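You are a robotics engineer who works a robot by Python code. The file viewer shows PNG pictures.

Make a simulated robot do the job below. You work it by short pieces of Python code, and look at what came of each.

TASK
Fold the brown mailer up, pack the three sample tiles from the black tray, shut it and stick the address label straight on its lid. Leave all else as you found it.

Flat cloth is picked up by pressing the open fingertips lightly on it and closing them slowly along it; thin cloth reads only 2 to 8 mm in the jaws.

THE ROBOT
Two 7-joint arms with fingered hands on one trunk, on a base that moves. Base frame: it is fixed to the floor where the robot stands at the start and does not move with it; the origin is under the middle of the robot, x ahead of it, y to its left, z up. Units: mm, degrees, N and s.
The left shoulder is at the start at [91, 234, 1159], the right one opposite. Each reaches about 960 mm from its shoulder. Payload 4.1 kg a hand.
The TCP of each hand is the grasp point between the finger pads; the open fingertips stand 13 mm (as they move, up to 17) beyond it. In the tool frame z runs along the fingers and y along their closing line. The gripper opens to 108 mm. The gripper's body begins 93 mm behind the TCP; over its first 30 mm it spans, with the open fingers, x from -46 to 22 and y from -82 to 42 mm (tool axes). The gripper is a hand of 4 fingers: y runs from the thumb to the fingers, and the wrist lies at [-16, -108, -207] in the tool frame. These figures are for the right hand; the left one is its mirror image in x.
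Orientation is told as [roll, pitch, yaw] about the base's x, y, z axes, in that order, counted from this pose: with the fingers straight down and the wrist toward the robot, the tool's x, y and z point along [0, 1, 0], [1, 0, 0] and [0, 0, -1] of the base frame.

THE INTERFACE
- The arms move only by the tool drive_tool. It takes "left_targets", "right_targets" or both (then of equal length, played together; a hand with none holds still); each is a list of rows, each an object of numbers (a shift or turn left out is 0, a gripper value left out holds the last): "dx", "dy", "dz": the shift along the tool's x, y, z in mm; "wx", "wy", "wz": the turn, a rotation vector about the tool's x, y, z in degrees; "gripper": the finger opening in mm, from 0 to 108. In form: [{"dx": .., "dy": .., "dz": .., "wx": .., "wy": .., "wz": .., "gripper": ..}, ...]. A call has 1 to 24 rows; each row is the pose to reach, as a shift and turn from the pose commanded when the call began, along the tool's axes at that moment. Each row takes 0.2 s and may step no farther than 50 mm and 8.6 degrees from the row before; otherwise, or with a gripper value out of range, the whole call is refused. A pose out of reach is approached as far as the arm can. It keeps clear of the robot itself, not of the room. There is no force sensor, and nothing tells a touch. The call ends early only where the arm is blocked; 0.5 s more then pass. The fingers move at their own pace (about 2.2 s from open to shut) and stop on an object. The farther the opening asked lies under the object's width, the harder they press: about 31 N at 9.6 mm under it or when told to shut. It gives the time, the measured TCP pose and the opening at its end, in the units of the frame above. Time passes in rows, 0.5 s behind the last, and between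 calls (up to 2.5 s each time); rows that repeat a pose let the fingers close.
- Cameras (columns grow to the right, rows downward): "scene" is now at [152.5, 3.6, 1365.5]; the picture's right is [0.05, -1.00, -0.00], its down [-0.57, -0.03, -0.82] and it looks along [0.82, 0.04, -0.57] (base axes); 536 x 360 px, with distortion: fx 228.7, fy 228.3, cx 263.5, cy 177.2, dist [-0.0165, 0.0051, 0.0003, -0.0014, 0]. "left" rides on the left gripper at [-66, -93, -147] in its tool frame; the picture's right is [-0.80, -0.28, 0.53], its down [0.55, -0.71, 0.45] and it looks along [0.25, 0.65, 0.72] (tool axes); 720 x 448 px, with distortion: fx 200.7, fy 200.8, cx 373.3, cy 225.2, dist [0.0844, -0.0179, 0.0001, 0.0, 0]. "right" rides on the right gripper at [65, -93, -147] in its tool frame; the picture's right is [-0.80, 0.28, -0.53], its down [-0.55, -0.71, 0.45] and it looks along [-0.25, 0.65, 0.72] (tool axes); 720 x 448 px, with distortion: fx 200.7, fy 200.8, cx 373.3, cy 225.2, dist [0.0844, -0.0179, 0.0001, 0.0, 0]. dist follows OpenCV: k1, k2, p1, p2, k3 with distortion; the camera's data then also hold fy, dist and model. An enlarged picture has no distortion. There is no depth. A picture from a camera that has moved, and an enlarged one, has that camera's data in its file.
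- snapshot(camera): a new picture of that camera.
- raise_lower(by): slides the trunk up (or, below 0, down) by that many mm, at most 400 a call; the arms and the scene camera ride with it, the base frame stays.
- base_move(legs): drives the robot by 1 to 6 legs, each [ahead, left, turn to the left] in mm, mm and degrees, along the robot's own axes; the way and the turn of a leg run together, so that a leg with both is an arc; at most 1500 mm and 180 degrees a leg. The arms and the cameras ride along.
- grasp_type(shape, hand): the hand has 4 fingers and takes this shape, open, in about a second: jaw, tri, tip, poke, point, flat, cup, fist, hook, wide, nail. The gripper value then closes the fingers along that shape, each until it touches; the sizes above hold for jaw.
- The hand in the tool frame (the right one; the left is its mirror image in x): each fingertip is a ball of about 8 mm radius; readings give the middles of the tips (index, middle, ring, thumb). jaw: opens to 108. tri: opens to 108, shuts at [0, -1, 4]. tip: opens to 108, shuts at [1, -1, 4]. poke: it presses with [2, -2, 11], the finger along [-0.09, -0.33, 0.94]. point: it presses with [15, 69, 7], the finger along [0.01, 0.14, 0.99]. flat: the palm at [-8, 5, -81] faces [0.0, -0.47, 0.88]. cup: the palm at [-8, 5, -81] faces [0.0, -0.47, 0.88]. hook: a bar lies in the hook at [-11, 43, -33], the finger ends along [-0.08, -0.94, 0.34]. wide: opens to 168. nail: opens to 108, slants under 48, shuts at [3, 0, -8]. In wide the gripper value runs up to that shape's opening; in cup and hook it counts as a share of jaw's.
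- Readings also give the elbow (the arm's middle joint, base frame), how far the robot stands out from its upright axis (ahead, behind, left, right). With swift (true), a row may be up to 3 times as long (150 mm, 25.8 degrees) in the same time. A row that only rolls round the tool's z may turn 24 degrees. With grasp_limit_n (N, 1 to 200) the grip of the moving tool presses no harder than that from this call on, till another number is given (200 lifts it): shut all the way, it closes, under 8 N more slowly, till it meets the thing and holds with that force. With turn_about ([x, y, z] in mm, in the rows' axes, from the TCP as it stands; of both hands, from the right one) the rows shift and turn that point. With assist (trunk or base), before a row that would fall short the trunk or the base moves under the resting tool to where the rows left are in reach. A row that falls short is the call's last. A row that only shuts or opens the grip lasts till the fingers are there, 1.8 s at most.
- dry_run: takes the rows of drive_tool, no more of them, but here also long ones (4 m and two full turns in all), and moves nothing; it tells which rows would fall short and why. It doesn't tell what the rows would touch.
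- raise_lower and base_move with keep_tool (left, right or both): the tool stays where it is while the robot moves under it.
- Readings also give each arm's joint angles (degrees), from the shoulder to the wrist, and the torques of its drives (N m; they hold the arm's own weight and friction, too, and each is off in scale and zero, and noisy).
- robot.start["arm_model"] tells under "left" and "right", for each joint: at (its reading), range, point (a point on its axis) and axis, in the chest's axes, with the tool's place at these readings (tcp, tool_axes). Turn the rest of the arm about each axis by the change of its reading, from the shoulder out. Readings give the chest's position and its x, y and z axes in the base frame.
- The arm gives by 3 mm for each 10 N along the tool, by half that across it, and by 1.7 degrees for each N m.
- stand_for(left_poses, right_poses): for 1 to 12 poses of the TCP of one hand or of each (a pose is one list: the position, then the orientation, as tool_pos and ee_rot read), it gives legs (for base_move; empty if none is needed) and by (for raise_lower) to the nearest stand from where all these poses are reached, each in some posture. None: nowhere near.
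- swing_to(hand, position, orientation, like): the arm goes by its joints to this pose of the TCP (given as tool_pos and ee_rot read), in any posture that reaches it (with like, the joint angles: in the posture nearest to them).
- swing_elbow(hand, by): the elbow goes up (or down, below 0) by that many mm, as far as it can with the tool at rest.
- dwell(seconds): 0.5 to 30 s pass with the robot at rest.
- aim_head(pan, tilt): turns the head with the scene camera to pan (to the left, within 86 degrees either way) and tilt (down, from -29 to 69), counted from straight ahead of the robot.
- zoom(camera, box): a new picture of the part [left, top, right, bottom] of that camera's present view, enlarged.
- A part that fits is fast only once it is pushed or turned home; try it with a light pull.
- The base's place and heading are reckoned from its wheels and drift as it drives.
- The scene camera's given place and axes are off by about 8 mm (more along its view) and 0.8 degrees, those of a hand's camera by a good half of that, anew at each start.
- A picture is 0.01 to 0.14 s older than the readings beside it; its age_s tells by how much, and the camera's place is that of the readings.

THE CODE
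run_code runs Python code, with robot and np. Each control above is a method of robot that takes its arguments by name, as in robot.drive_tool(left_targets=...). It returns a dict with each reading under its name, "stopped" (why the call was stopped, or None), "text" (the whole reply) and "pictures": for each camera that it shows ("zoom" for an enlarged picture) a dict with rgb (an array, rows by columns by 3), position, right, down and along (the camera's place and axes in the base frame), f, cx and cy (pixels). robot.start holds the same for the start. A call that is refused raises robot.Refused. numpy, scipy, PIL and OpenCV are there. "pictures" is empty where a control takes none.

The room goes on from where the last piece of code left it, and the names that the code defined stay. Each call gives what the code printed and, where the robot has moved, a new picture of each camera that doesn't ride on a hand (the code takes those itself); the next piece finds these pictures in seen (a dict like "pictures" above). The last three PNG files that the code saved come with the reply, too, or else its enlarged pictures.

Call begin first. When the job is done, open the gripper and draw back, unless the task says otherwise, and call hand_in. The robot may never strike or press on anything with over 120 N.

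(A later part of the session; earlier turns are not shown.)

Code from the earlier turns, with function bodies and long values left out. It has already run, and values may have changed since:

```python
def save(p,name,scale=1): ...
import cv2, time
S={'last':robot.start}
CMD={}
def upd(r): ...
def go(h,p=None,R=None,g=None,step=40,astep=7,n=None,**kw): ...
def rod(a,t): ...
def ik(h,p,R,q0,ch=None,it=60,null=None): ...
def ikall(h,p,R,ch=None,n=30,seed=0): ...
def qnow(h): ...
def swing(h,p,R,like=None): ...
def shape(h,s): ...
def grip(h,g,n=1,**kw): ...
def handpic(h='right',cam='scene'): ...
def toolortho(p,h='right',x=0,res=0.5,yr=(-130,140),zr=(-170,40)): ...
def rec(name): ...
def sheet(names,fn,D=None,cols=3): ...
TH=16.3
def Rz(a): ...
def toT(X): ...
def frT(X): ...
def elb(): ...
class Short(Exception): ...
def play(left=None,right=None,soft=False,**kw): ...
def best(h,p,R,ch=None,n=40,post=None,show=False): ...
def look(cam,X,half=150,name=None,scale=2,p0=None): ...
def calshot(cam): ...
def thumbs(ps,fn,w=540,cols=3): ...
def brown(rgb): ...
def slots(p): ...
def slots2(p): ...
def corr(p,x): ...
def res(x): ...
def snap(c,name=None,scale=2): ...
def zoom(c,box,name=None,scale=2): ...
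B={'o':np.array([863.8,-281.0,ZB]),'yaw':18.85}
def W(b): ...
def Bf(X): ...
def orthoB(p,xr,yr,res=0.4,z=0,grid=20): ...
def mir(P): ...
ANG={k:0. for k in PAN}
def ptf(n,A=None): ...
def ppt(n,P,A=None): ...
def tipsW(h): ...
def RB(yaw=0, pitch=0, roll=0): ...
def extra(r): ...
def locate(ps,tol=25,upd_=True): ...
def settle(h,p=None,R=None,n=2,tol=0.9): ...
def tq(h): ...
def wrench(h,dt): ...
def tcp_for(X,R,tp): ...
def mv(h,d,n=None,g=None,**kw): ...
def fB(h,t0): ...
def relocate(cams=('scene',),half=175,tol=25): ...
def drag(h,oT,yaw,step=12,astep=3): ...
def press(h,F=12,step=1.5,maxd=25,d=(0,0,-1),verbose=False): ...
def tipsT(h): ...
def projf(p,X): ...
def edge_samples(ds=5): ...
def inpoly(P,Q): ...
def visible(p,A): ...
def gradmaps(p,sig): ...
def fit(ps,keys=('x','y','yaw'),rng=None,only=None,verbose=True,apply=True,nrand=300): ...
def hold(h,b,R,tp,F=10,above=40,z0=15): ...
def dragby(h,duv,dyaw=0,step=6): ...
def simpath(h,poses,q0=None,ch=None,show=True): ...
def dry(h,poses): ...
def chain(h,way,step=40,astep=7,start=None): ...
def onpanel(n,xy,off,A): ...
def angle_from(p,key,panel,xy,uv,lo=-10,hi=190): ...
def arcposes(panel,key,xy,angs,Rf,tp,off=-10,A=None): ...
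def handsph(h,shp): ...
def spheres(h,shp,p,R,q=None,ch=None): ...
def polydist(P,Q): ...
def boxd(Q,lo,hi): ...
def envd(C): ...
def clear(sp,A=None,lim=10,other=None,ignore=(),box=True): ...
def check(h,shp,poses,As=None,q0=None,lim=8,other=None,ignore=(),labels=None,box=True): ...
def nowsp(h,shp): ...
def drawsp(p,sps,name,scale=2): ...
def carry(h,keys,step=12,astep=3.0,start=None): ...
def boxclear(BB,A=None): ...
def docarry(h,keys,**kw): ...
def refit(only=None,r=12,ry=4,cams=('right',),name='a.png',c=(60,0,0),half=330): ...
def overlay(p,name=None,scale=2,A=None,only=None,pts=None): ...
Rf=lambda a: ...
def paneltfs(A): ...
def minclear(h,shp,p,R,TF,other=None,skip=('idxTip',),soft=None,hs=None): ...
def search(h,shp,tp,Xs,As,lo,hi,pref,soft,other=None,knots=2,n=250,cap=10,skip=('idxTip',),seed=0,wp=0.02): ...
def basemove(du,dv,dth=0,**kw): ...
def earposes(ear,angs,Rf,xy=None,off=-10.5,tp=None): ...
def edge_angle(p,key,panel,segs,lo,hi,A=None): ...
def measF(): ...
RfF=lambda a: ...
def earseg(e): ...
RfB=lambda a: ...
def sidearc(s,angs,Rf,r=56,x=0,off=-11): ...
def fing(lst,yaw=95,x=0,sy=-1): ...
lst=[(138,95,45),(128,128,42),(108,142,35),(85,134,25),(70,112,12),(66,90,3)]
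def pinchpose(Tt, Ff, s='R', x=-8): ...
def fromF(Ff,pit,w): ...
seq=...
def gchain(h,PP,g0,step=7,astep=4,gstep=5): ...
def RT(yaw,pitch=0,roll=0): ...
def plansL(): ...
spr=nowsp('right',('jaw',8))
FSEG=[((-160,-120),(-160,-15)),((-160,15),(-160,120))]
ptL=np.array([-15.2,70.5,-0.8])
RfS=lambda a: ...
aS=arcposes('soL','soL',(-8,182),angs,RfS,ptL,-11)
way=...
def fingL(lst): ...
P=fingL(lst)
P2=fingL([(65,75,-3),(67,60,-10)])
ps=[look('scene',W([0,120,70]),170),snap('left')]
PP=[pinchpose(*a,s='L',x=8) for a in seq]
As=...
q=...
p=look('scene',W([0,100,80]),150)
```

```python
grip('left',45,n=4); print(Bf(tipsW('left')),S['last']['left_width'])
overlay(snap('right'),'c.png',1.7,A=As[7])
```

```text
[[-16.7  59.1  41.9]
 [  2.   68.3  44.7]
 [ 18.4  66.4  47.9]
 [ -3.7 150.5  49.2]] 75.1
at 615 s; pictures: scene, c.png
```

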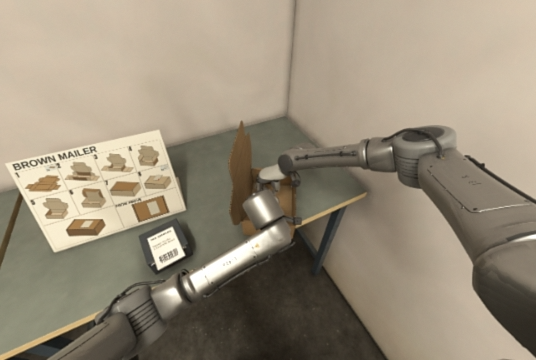

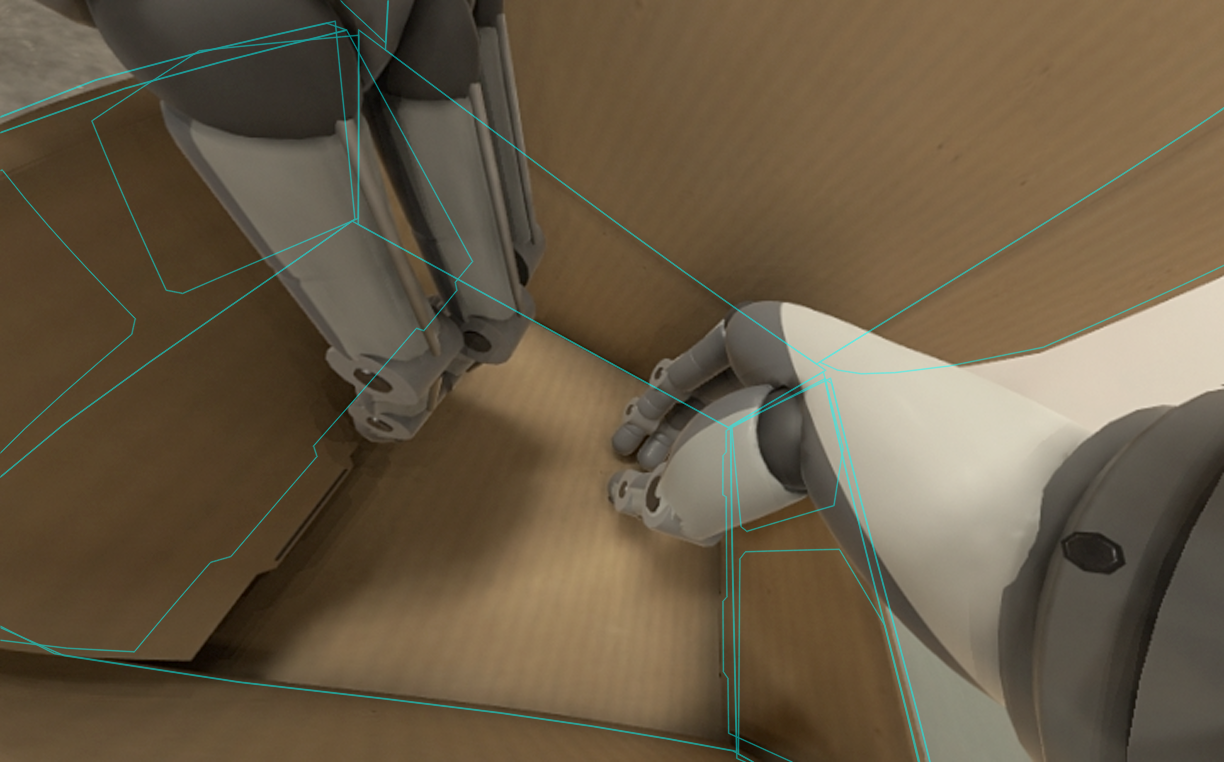

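```python
mv('left',[0,3,14],n=3); print(Bf(tipsW('left'))[[0,1,3]].ravel(),S['last']['left_width'])
grip('left',80,n=2,grasp_limit_n=200); print(Bf(tipsW('left'))[[0,1,3]].ravel(),S['last']['left_width'])
play(left=gchain('left',PP[6:7],80,gstep=8)); grip('left',PP[6][2],n=2); print(Bf(tipsW('left'))[[0,1,3]].ravel(),S['last']['left_width'],PP[6][2])
overlay(snap('right'),'c.png',1.7,A=As[6])
```

```text
[-17.6  60.8  54.5   1.1  70.   57.3  -5.5 152.4  60.9] 75.1
[-18.6  62.2  55.6   0.7  61.2  57.1  -5.2 157.1  63.1] 79.6
[-18.7  71.   62.1   0.8  71.3  62.   -6.1 132.2  49.8] 47.3 57.367119605522504
at 622 s; pictures: scene, c.png
```

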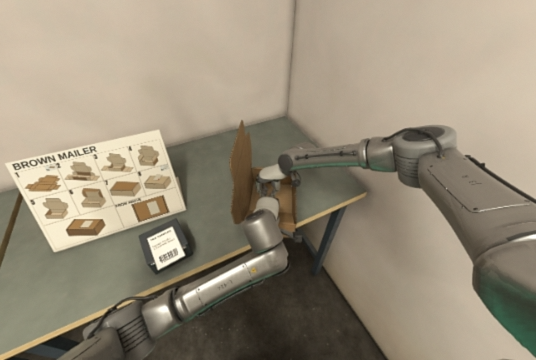

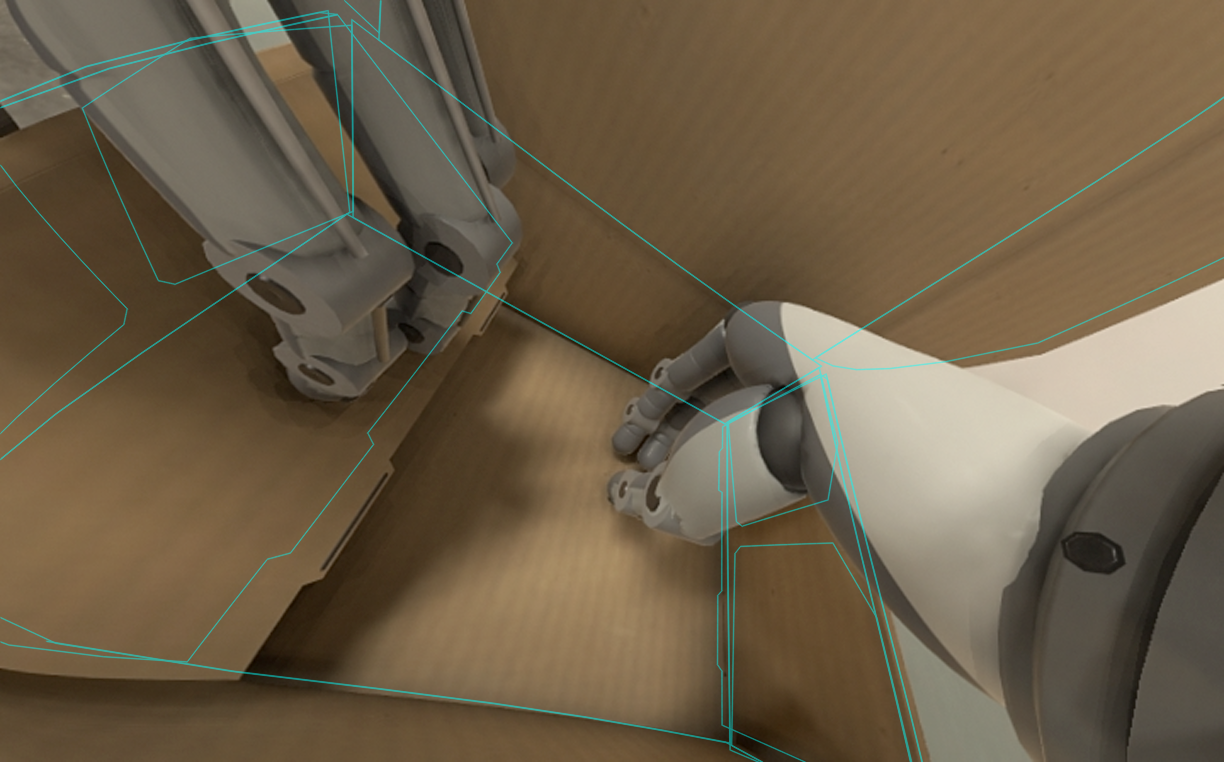

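```python
ps=[snap('right'),look('scene',W([0,0,40]),220)]; fit(ps,('x','y','yaw'),{'x':7,'y':7,'yaw':3},only=['base','Bk','F','soR','siR'])
PP=[pinchpose(*a,s='L',x=8) for a in seq]
for k in (7,8):
    play(left=gchain('left',PP[k:k+1],min(PP[k-1][2],47),step=4,astep=3,gstep=4)); grip('left',PP[k][2],n=2); print(Bf(tipsW('left'))[[0,1,3]].ravel(),S['last']['left_width'],PP[k][2])
    if S['last']['left_width']>PP[k][2]+10: break
overlay(snap('right'),'c.png',1.7,A=As[8])
```

```text
fit {'x': 757.7, 'y': -272.5, 'yaw': 75.0} score 256 of 1103 T [ 650.7 -474.2  859.2]
[-17.4  77.5  43.9   0.5  77.5  44.1  -5.4 137.8  48.4] 45.6 45.07495318350236
[-16.6  96.6  37.8  -0.7  96.4  38.4  -7.8 133.2  48.1] 27.4 27.755116652863897
at 626 s; pictures: scene, c.png
```

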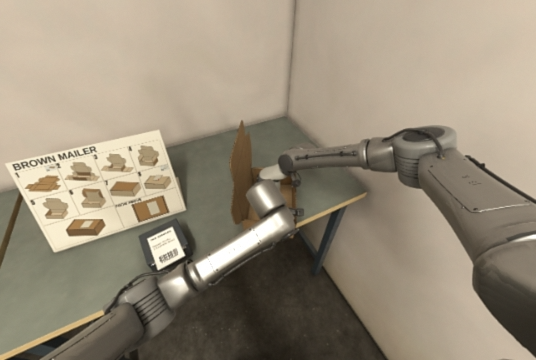

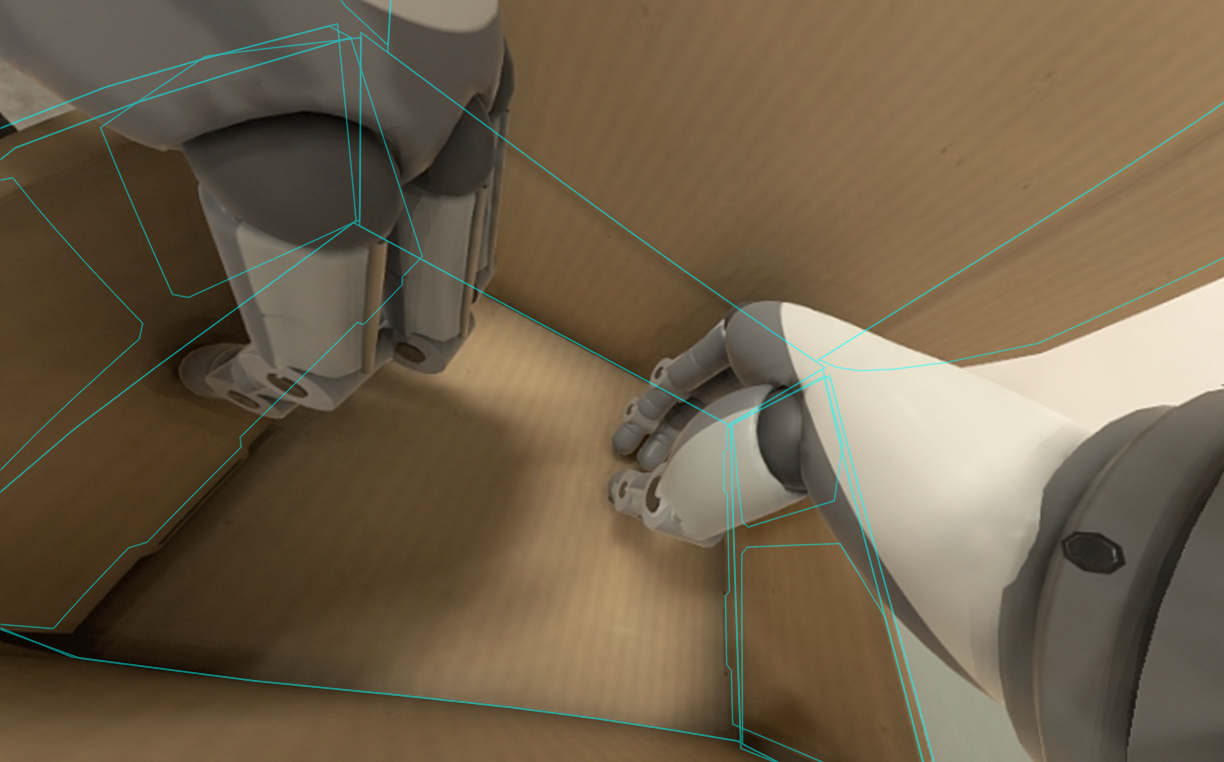

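```python
pr0=snap('right'); ims=[]
play(left=gchain('left',PP[9:10],PP[8][2],step=4,astep=3,gstep=4)); print(Bf(tipsW('left'))[[0,1,3]].ravel(),S['last']['left_width']); ims.append(snap('right'))
grip('left',7,n=3); upd(robot.dwell(seconds=1)); print(Bf(tipsW('left'))[[0,1,3]].ravel(),S['last']['left_width']); ims.append(snap('right'))
thumbs(ims,'a.png',800,2)
```

```text
[-15.1 102.9  39.    1.5  99.9  38.2  -8.  135.4  47.7] 22.9
[-17.5 114.8  40.1   1.5 113.5  40.5  -9.  134.7  46.7] 12.7
at 629 s; pictures: scene, a.png
```

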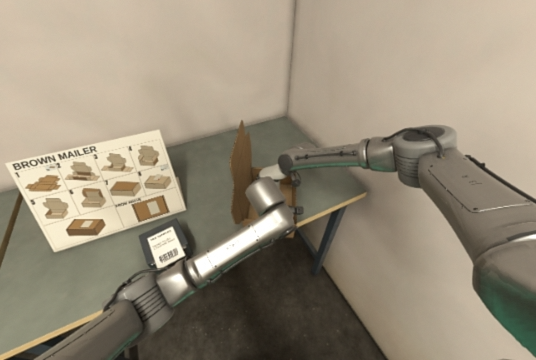

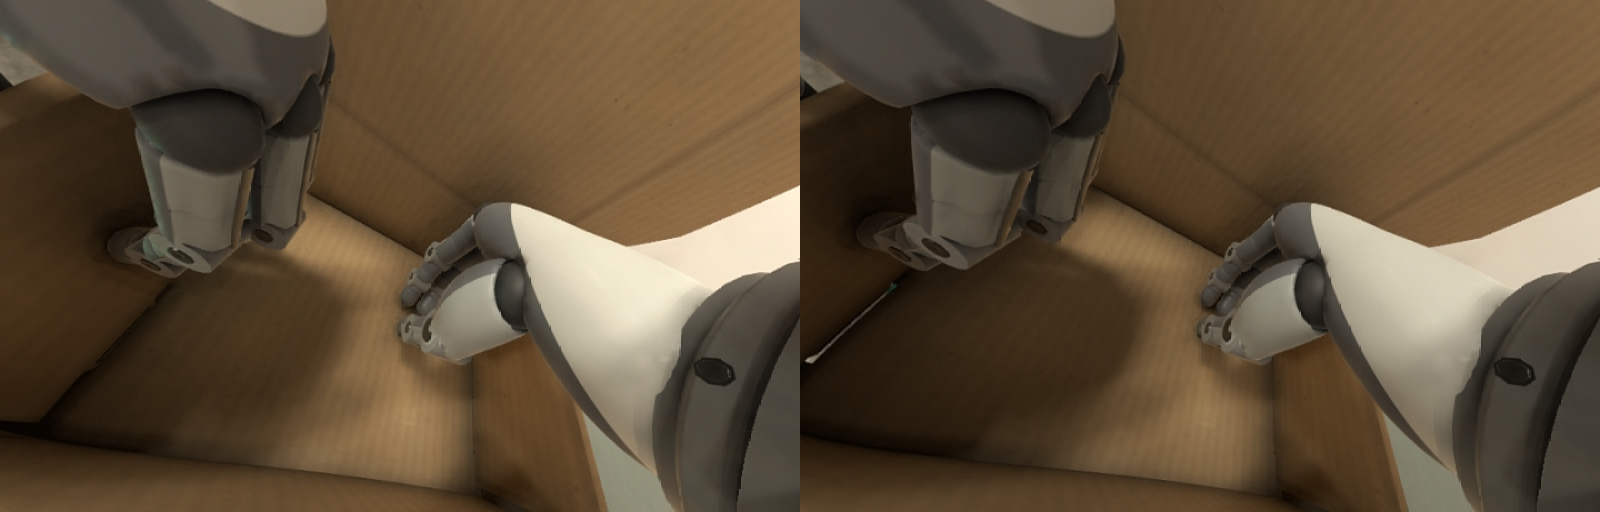

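```python
p_,R_,w=pinchpose((146,47),(90,38),'L',8); play(left=gchain('left',[(p_,R_,w)],7,gstep=8)); grip('left',w,n=2)
go('left',CMD['left'][0]+[0,0,60],step=15); go('left',CMD['left'][0]+Rz(B['yaw'])@[-10,100,0],RB(-90,10))
ANG.update(soL=90,rimL=90,siL=90,eFL=90,eBL=90)
save(look('right',W([0,115,20]),90),'b.png',1.6)
mv('right',[0,0,12],step=6); go('right',CMD['right'][0]+Rz(B['yaw'])@[-15,0,100],step=25); mv('right',[-90,20,0]); elb()
BOX=['base','soL','soR','siL','siR','rimL','rimR','Bk']
ps=[look('scene',W([20,0,70]),240),snap('left'),snap('right')]; fit(ps,('x','y','yaw'),{'x':7,'y':7,'yaw':3},only=BOX); fit(ps,('Bk','lid'),{'Bk':4,'lid':3},only=['Bk','lid','wL','wR','tuck']); print(edge_angle(ps[0],'F','F',FSEG,75,100))
overlay(ps[0],'a.png',2,only=['base','rimL','rimR','F','Bk','lid','wL','wR','tuck']); save(ps[2],'c.png',1.8)
```

```text
elbows T: L [ 412.8   23.  1042.4] R [ 272.3 -736.2 1355.3] q L [ 34.2  13.6 -78.1 117.9 -10.5 -96.   74.8] q R [ 73.4  60.6 -92.5  96.1 106.3 -29.  -29.7]
fit {'x': 758.7, 'y': -274.3, 'yaw': 74.7} score 669 of 1980 T [ 651.2 -476.2  859.2]
fit {'Bk': 85.2, 'lid': 0.1} score 318 of 1597 T [ 651.2 -476.2  859.2]
(88.0, 2.8)
at 637 s; pictures: scene, b.png, a.png, c.png
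```

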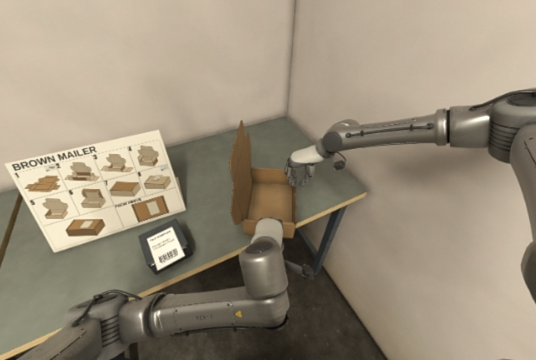

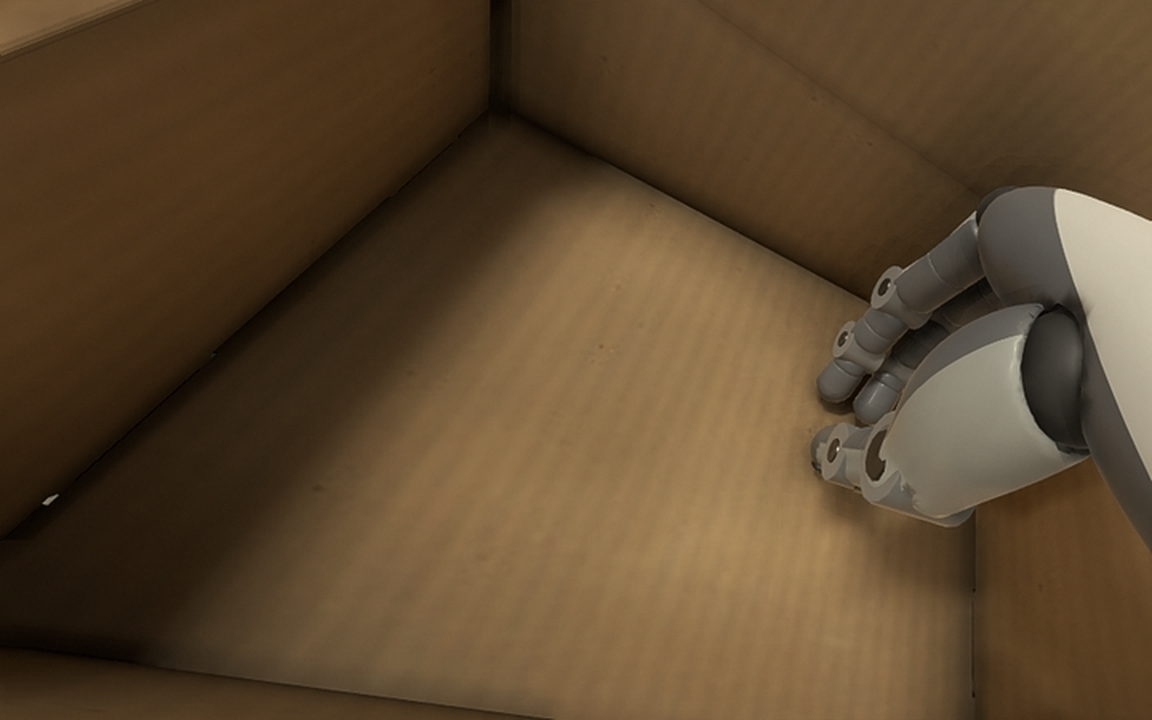

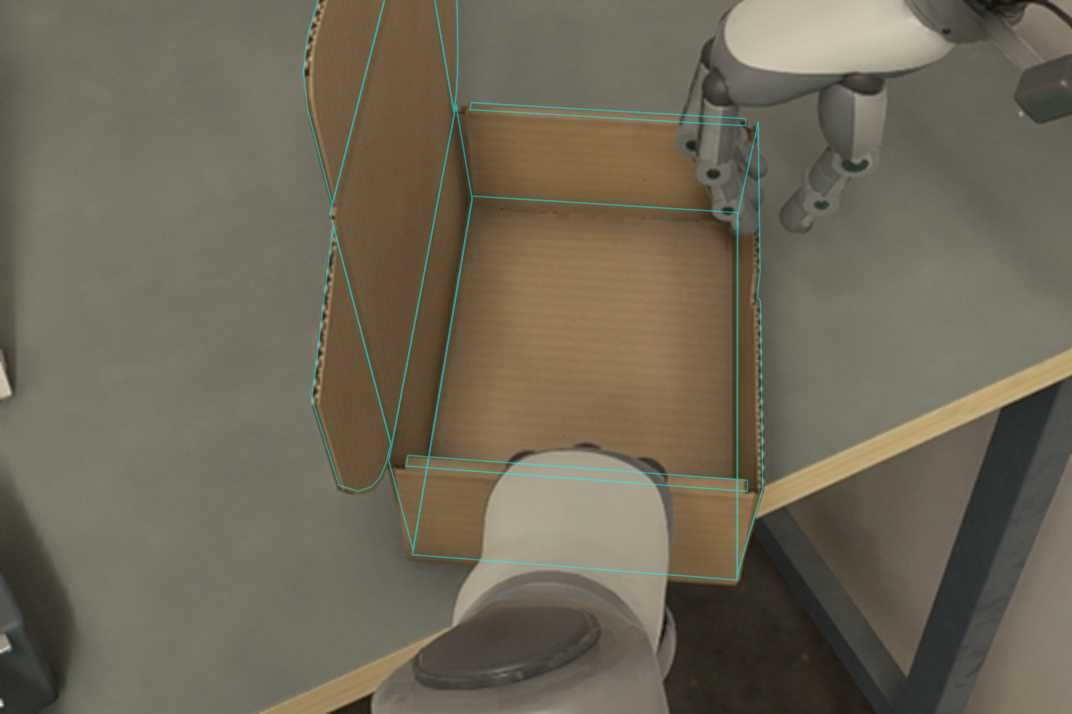

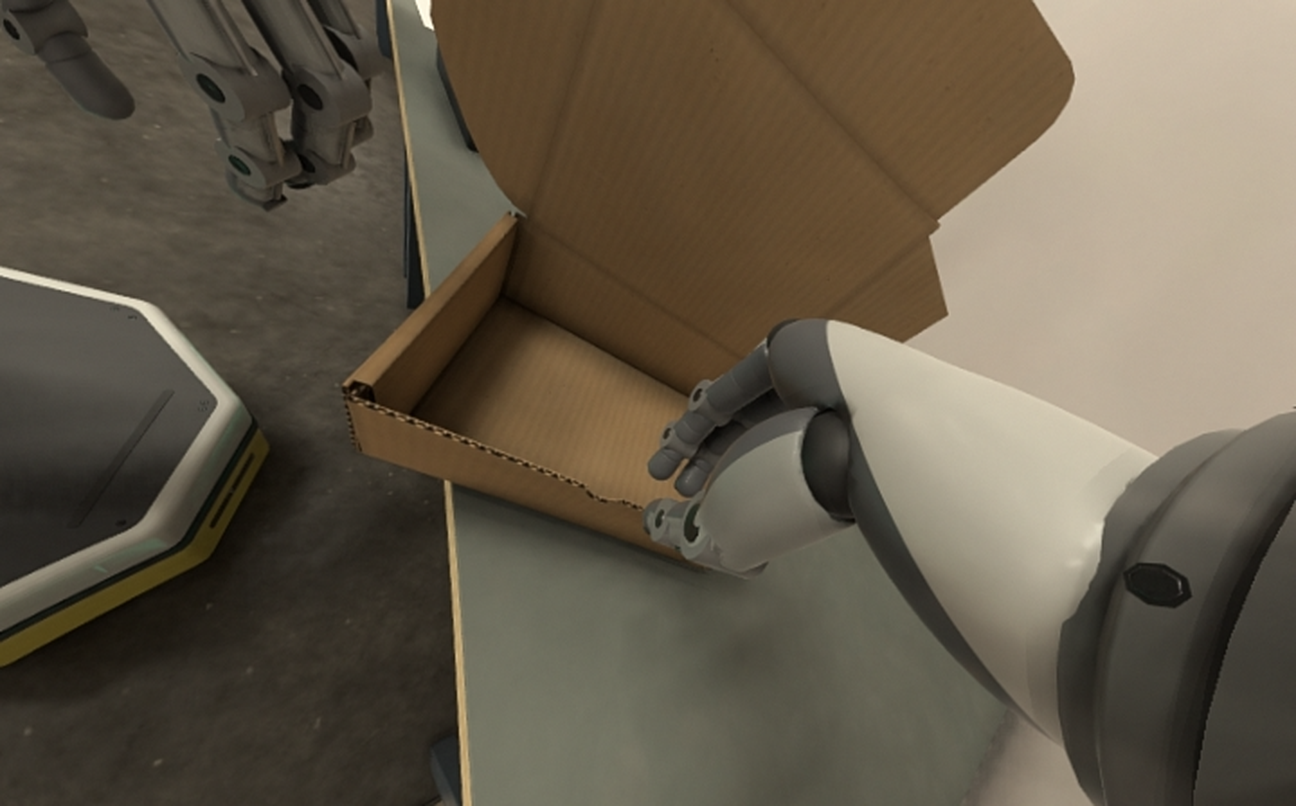

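```python
ANG['F']=87.5
Rr=RB(-8,0); go('right',W([-20,-45,130]),Rr); hold('right',[18,-45],Rr,[0,12,4.5],F=16,above=100); spr=nowsp('right',('jaw',8)); print(clear(spr,{'lid':20},lim=15)); elb()
shape('left','point')
ps=[look('scene',W([20,0,70]),240),snap('left'),snap('right')]; fit(ps,('x','y','yaw'),{'x':5,'y':5,'yaw':2},only=BOX)
def lidfl(a): return float(np.interp(a,[0,25,60,90,130],[0,14,8,0,-10]))
def wingposes(s,angs,Rf,tp,sd=(228,168)):
    sy=1 if s=='L' else -1
    As=[{'w'+s:a,'lid':lidfl(max(a,0))} for a in angs]
    return [(tcp_for(W(onpanel('w'+s,(sd[0],sy*sd[1]),-10.5,A)),Rf(a),tp),Rf(a)) for a,A in zip(angs,As)],As
an=[-15,0,12,25,40,55,70,85,97]
RfW=lambda a: RB(-np.interp(a,[0,133],[92,80]),40,0)
aW,As=wingposes('L',an,RfW,ptL); R_=aW[0][1]
way=[(tcp_for(W([40,250,150]),R_,ptL),R_),(tcp_for(W([125,225,146]),R_,ptL),R_),aW[0]]
check('left','point',way+aW[1:],[{}]*3+As[1:],other=spr,lim=8); dry('left',way+aW[1:])
```

```text
press right [  8.4 -44.9  15.7] cmd [  6.1 -43.3  12.5] f [  4.4  -1.7 -16. ] tips z [11.5 11.5 15.1 12.1]
table:idxTip=4 table:midTip=5 table:thTip=5 base:idxTip=3 base:midTip=4 base:thTip=4
elbows T: L [ 413.5   26.8 1043.3] R [ 347.7 -648.3 1261.2] q L [ 34.1  13.5 -78.2 117.6 -10.6 -95.8  74.9] q R [ 66.8  38.9 -89.1  71.1 107.8 -29.5 -37.2]
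fit {'x': 758.9, 'y': -272.4, 'yaw': 74.9} score 581 of 2014 T [ 652.  -474.5  859.2]
0 j4:23 
1 j4:22 
2 j4:28 
3 j4:28 wL:idx=-1 wL:idxTip=1
4 j4:28 wL:idxTip=0 wL:idx=2
5 j4:30 wL:idxTip=0 wL:idx=5
6 j4:31 wL:idxTip=-0 wL:idx=7
7 j4:33 wL:idxTip=-1
8 j6:33 wL:idxTip=-1
9 j6:32 wL:idxTip=-1
10 j6:32 wL:idxTip=-1
every row is in reach
at 647 s; pictures: scene, 1015_zoom.png
```

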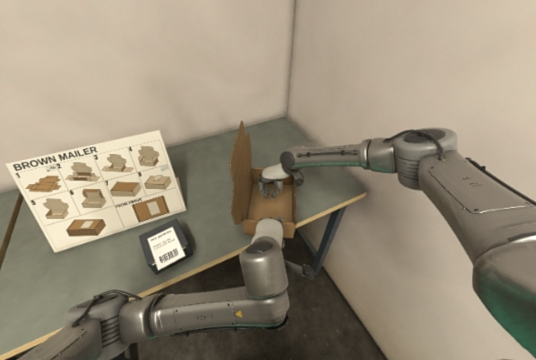

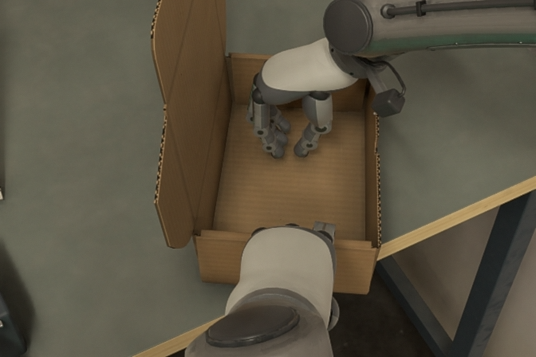

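```python
play(left=chain('left',way[:2],step=30)); settle('left'); play(left=chain('left',way[2:],step=20)); play(left=chain('left',aW[1:6],step=7)); print(Bf(tipsW('left'))[0])
LIDP=['lid','wL','wR','tuck']
def fitlid(keys,rng,name='a.png',c=(40,0,170),half=230):
    ps=[look('scene',W(c),half),snap('left'),snap('right')]; fit(ps,keys,rng,only=LIDP+['Bk'])
    if name: overlay(ps[0],name,2,only=LIDP+['Bk','F','rimL','rimR'])
    return ps
ANG.update(wL=50,lid=8); ps=fitlid(('Bk','lid','wL'),{'Bk':4,'lid':10,'wL':15}); overlay(ps[1],'b.png',1.7,only=LIDP)
```

```text
[ 43.8 155.8 142.8]
fit {'Bk': 89.2, 'lid': 11.0, 'wL': 49.0} score 528 of 1307 T [ 652.  -474.5  859.2]
at 655 s; pictures: scene, a.png, b.png
```

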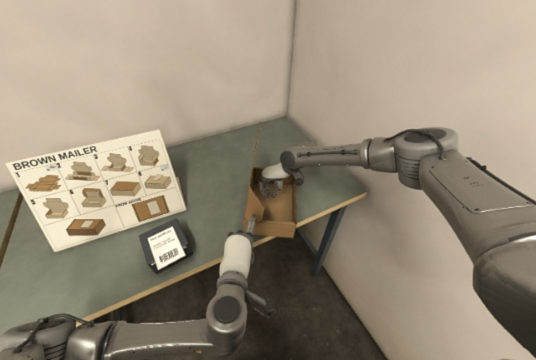

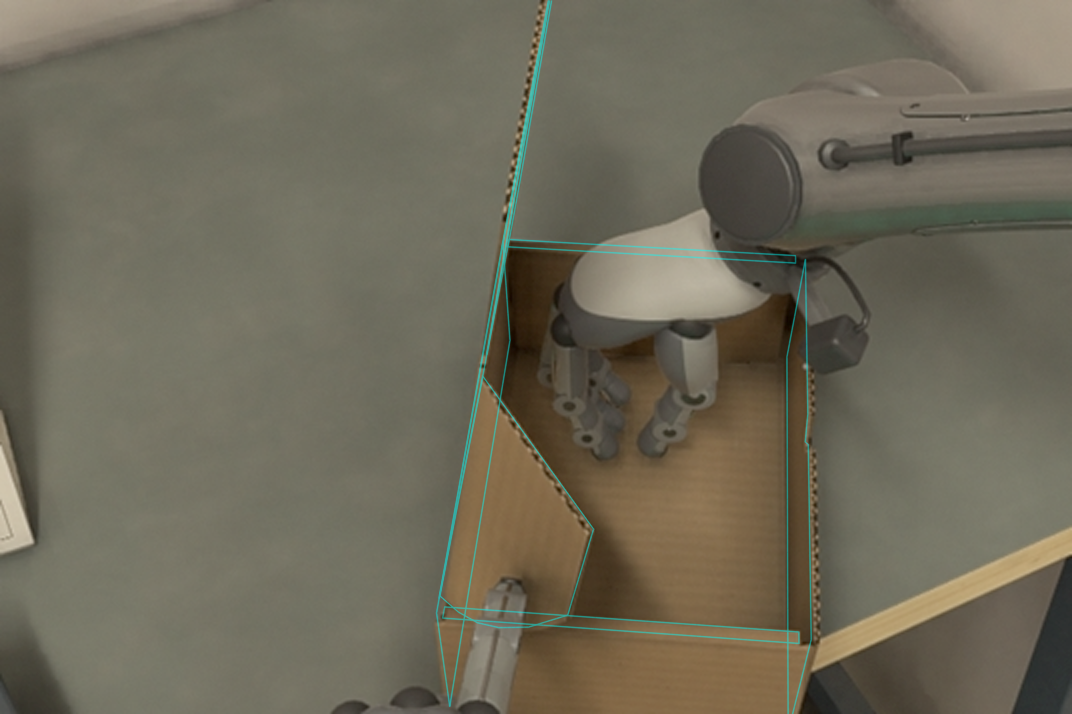

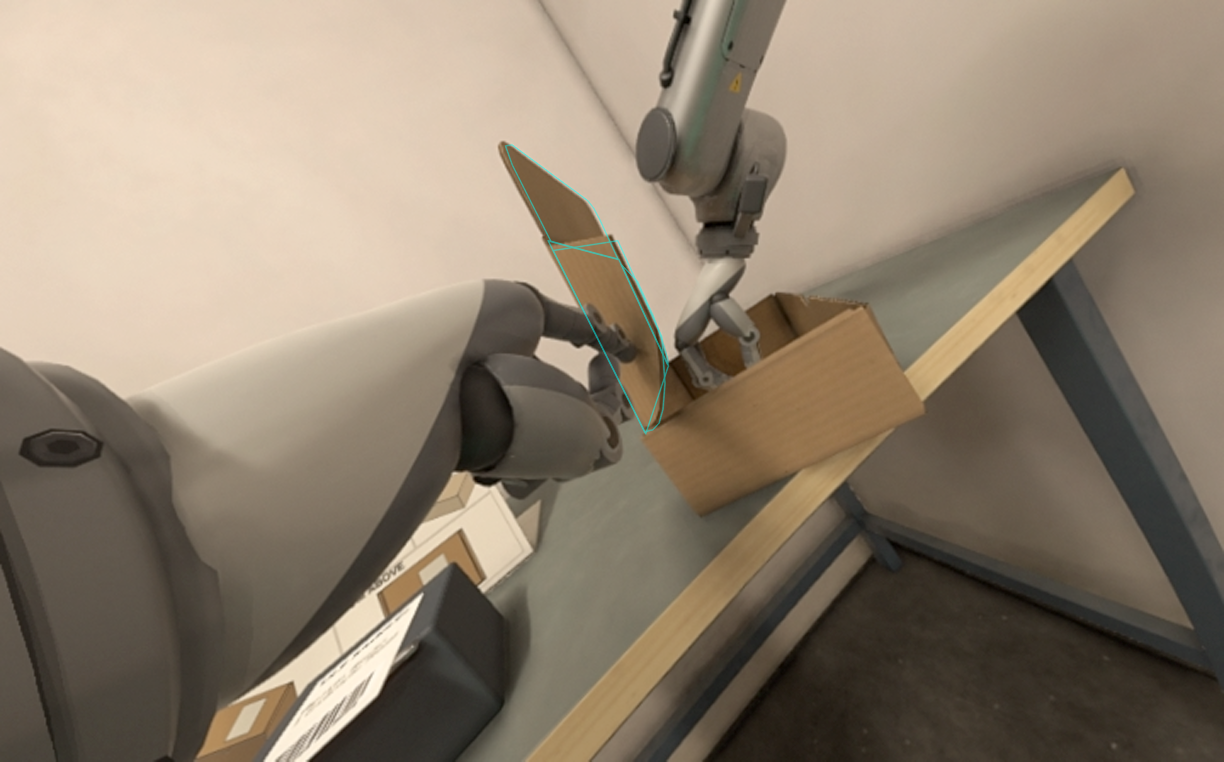

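```python
def measW(s,g,lid=3,name=None):
    ANG['w'+s]=g; ANG['lid']=lid; return fitlid(('Bk','lid','w'+s),{'Bk':3,'lid':7,'w'+s:14},name)
play(left=chain('left',aW[6:],step=7)); measW('L',93,0)
back=chain('left',aW[-2:3:-1],step=15); play(left=back); measW('L',56)
play(left=chain('left',aW[5:],step=10)); upd(robot.dwell(seconds=20)); measW('L',93,0)
play(left=chain('left',aW[-2:3:-1],step=15)); measW('L',66)
upd(robot.dwell(seconds=15)); measW('L',66,name='a.png')
```

```text
fit {'Bk': 91.8, 'lid': 0.0, 'wL': 94.8} score 301 of 1223 T [ 652.  -474.5  859.2]
fit {'Bk': 89.8, 'lid': 3.2, 'wL': 58.6} score 321 of 1204 T [ 652.  -474.5  859.2]
fit {'Bk': 90.1, 'lid': 0.1, 'wL': 95.0} score 322 of 1255 T [ 652.  -474.5  859.2]
fit {'Bk': 88.3, 'lid': 3.2, 'wL': 74.2} score 289 of 1205 T [ 652.  -474.5  859.2]
fit {'Bk': 88.8, 'lid': 1.8, 'wL': 73.4} score 295 of 1205 T [ 652.  -474.5  859.2]
at 696 s; pictures: scene, a.png
```

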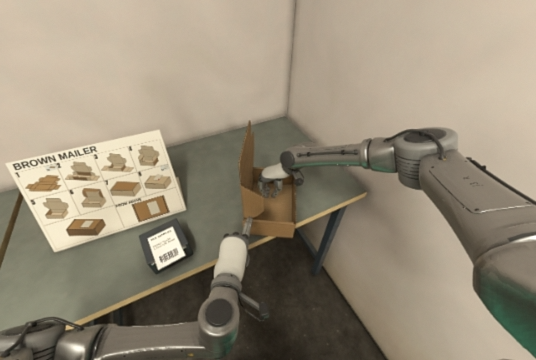

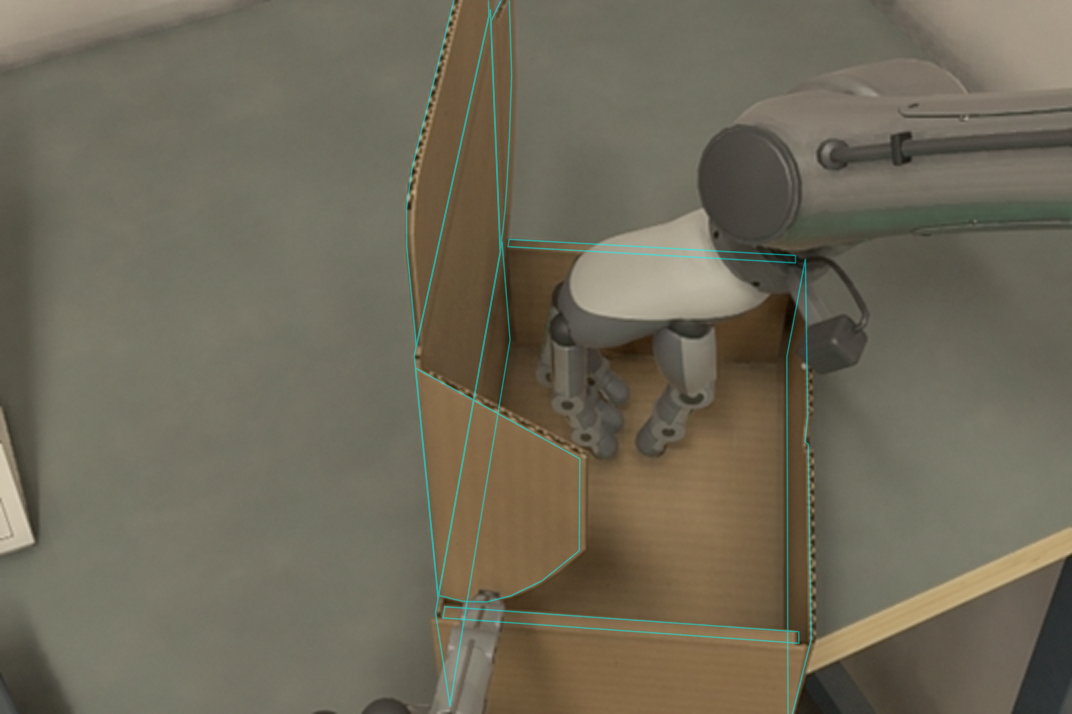

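```python
t=time.time()
play(left=chain('left',aW[6:],step=10))
for i in range(3): upd(robot.dwell(seconds=30))
measW('L',94,0)
play(left=chain('left',aW[-2:4:-1],step=15)); measW('L',80,name='a.png'); print(time.time()-t)
```

```text
fit {'Bk': 89.6, 'lid': 0.0, 'wL': 95.0} score 325 of 1255 T [ 652.  -474.5  859.2]
fit {'Bk': 88.4, 'lid': 2.5, 'wL': 74.9} score 294 of 1228 T [ 652.  -474.5  859.2]
158.5261676311493
at 789 s; pictures: scene, a.png
```

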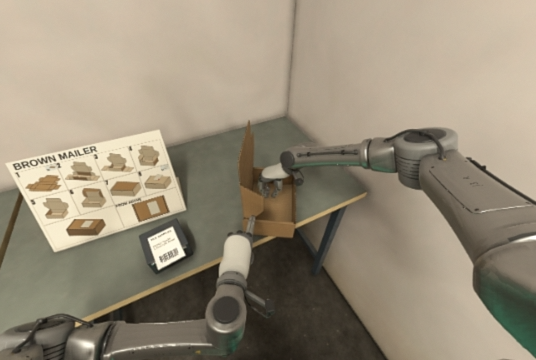

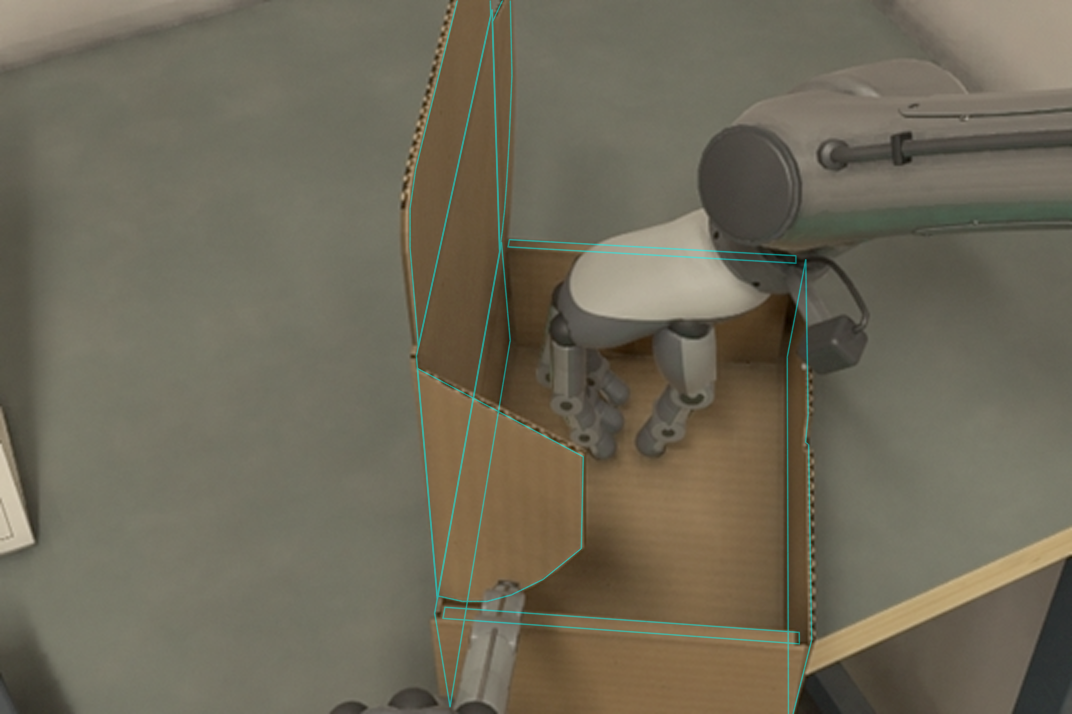

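```python
go('left',CMD['left'][0]+Rz(B['yaw'])@[-30,70,0]); go('left',frT([440,-200,975]),RT(-35,15),soft=True); elb()
mv('right',[0,0,12],step=6); go('right',CMD['right'][0]+Rz(B['yaw'])@[-10,0,95],step=25); grip('right',45)
Rg=RB(0,2); pg=W([-84,-45,57]); go('right',pg+[0,0,50],Rg); settle('right'); go('right',pg,Rg,step=20); settle('right')
grip('right',0,grasp_limit_n=14); grip('right',0,n=2); print(Bf(tipsW('right')))
ALLB=BOX+['lid','wL','wR','tuck']
ps=refit(only=ALLB,r=8,ry=3,cams=('left',),c=(0,0,80),half=260,name=None)
docarry('right',[(690,-470,TH+40),(705,-440,TH-12)],astep=3); ps=refit(only=ALLB,ry=8,c=(0,0,80),half=260,cams=('left','right')); elb()
```

```text
elbows T: L [ 415.1  222.5 1096.7] R [ 346.2 -648.3 1264.5] q L [ 27.4  43.8 -88.3 141.1 -24.3 -86.4  80.6] q R [ 66.9  38.9 -89.2  71.1 107.8 -29.6 -37. ]
[[-80.8 -34.2  51.6]
 [-81.2 -53.7  51.2]
 [-79.7 -72.8  55.9]
 [-95.1 -43.3  51.9]]
fit {'x': 762.1, 'y': -269.3, 'yaw': 77.3} score 645 of 1650 T [ 655.8 -472.4  859.2]
clear {'wallR': 238, 'wallB': 349, 'disp': 134, 'board': 127}
fit {'x': 790.0, 'y': -216.7, 'yaw': 5.2} score 875 of 2987 T [ 697.4 -429.7  859.2]
elbows T: L [ 414.   222.8 1093.2] R [ 236.6 -673.6 1147.9] q L [ 27.4  43.8 -88.4 141.3 -24.4 -86.6  80.5] q R [ 41.8  41.5 -70.2 107.3  14.  -70.7  79.8]
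at 809 s; pictures: scene, a.png
```

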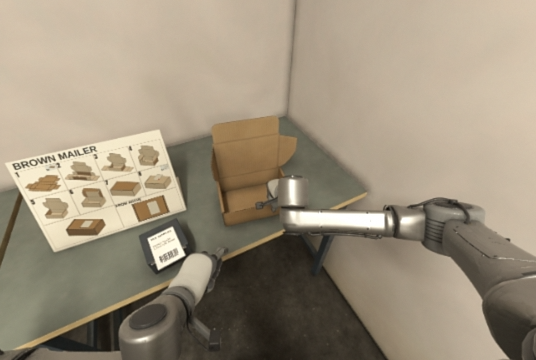

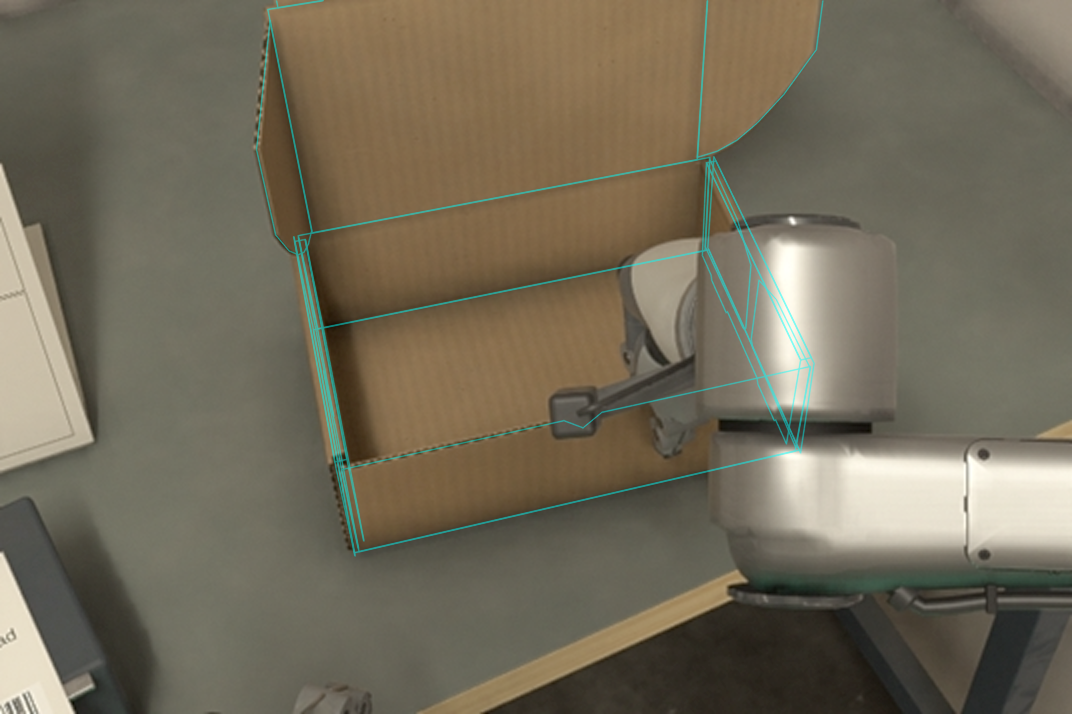

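```python
P,BB=carry('right',[(715,-405,TH-40)]); dry('right',P); simpath('right',P)
docarry('right',[(715,-405,TH-40)],astep=3); grip('right',45,grasp_limit_n=200); go('right',CMD['right'][0]+[0,0,70],step=25); elb()
go('right',frT([520,-540,1010]),RT(15,0)); elb()
ps=refit(only=ALLB,ry=8,c=(0,0,80),half=260,cams=('left','right'))
TILES=np.array([[985,475,875],[1020,365,875],[1022,262,875.]]); print(toT(TILES))
def chestat(u,v,hd,z): return (frT([u,v,z])+Rz(hd)@[4,0,0],Rz(hd))
def postures(h,p,R,ch,shp,n=14,post='A'):
    out=[]
    for q,mg,P in ikall(h,p,R,ch,n):
        if q[1]<-10 or abs(q[2])>135: continue
        N,C,r=spheres(h,shp,p,R,q,ch); D=envd(C); arm=np.isin(N,['wrist','fore','elbow','upper','cam','flange','palm'])
        out.append((round(min(mg,40)),round(min((D[k]-r)[arm].min() for k in D)),q.round()))
    out.sort(key=lambda a:-min(a[0]*2,a[1])); return out
t=time.time()
for u,v,hd in [(290,60,TH),(290,200,TH-15)]:
    ch=chestat(u,v,hd,1425)
    for k,T_ in enumerate(TILES):
        for yw in (-90,-60,-30):
            o=postures('left',T_,RT(yw,0),ch,('jaw',80),10); print(u,v,hd,k,yw,o[:1])
    o=postures('left',W([0,0,20]),RB(0,0),ch,('jaw',80),10); print('box',o[:1])
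print(time.time()-t)
```

```text
every row is in reach
right max err 0.0 min margin 17.0 elbow v min -664.0 wrist v min -434.0 q end [ 43.4  22.4 -68.1  97.1   9.7 -97.8 100.1]
clear {'wallR': 249, 'wallB': 360, 'disp': 91, 'board': 77}
elbows T: L [ 414.   222.8 1093.2] R [ 313.1 -576.8 1124.5] q L [ 27.3  43.8 -88.4 141.2 -24.4 -86.6  80.6] q R [  46.6   23.8  -63.7  105.7   13.5 -106.6   98.2]
elbows T: L [ 414.   222.8 1093.2] R [ 133.3 -770.7 1260.5] q L [ 27.4  43.8 -88.4 141.2 -24.4 -86.5  80.6] q R [ 38.9  68.7 -61.3 126.7  39.5 -50.8  45.3]
fit {'x': 799.1, 'y': -189.1, 'yaw': -24.7} score 1326 of 2994 T [ 713.9 -405.8  859.2]
[[1078.7  179.5  875. ]
 [1081.4   64.   875. ]
 [1054.5  -35.4  875. ]]
290 60 16.3 0 -90 []
290 60 16.3 0 -60 []
290 60 16.3 0 -30 [(10, -3, array([ 56.,  14., -59.,  12., -79.,  29., 134.]))]
290 60 16.3 1 -90 []
290 60 16.3 1 -60 []
290 60 16.3 1 -30 []
290 60 16.3 2 -90 []
290 60 16.3 2 -60 []
290 60 16.3 2 -30 []
box []
290 200 1.3000000000000007 0 -90 []
290 200 1.3000000000000007 0 -60 [(40, 40, array([ 61.,  28., -87.,  46., 108., -24., -31.]))]
290 200 1.3000000000000007 0 -30 [(0, 6, array([  43.,   21.,  -27.,   39., -137.,   38.,  172.]))]
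290 200 1.3000000000000007 1 -90 []
290 200 1.3000000000000007 1 -60 []
290 200 1.3000000000000007 1 -30 [(11, -41, array([ 58.,  -8.,  20.,  13., -15., -30.,  -0.]))]
290 200 1.3000000000000007 2 -90 []
290 200 1.3000000000000007 2 -60 []
290 200 1.3000000000000007 2 -30 []
box []
4.763689994812012
at 818 s; pictures: scene, a.png
```

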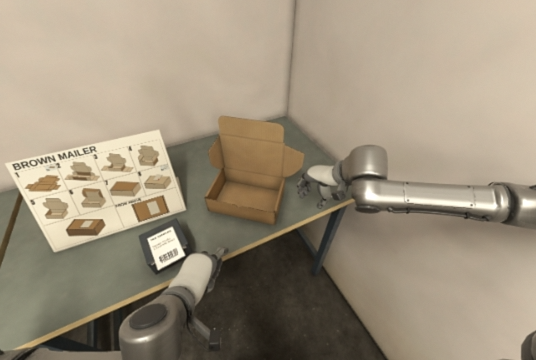

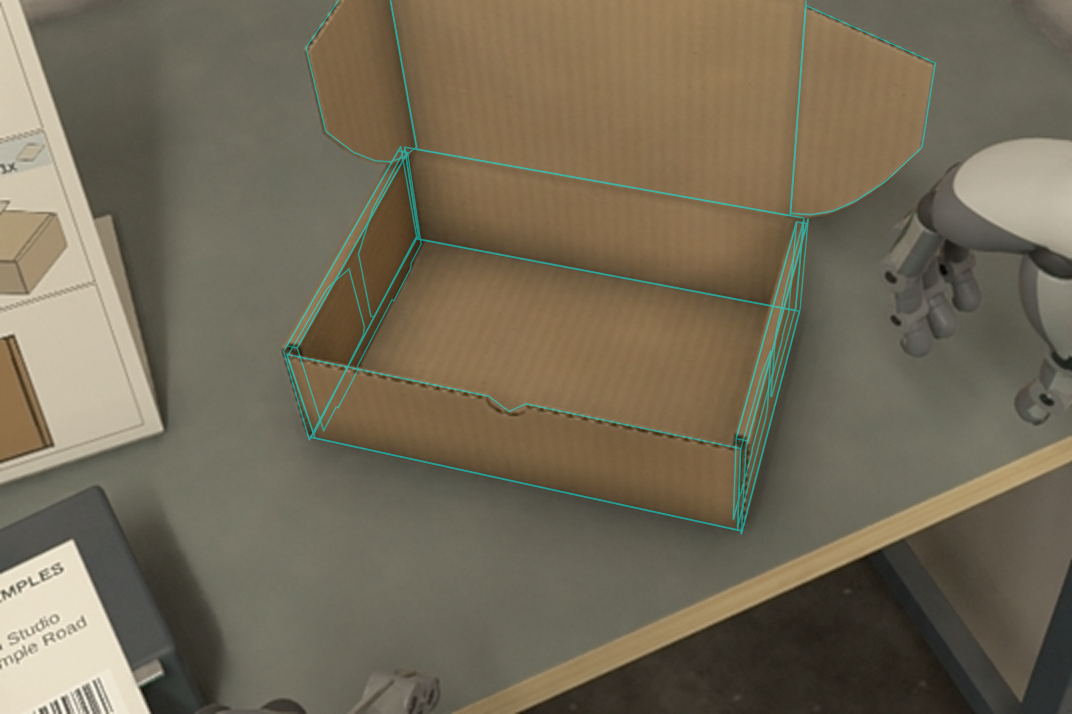

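```python
upd(robot.aim_head(pan=20,tilt=69)); pd=snap('scene','a.png',2.3); upd(robot.aim_head(pan=0,tilt=45))
go('right',frT([470,-520,1010]),RT(80,-10)); elb()
pr=snap('right','b.png',2)
print(S['last']['stands out'],S['last']['robot x, y, heading'])
```

```text
elbows T: L [ 417.3  222.8 1093.8] R [ 193.3 -771.5 1332.3] q L [ 27.4  43.7 -88.4 141.3 -24.4 -86.7  80.5] q R [ 60.3  70.1 -74.1 122.3  94.7 -53.6 -38.4]
[584.0, 289.0, 539.0, 619.0] [90.1, -138.8, 0.0]
at 823 s; pictures: scene, a.png, b.png
```

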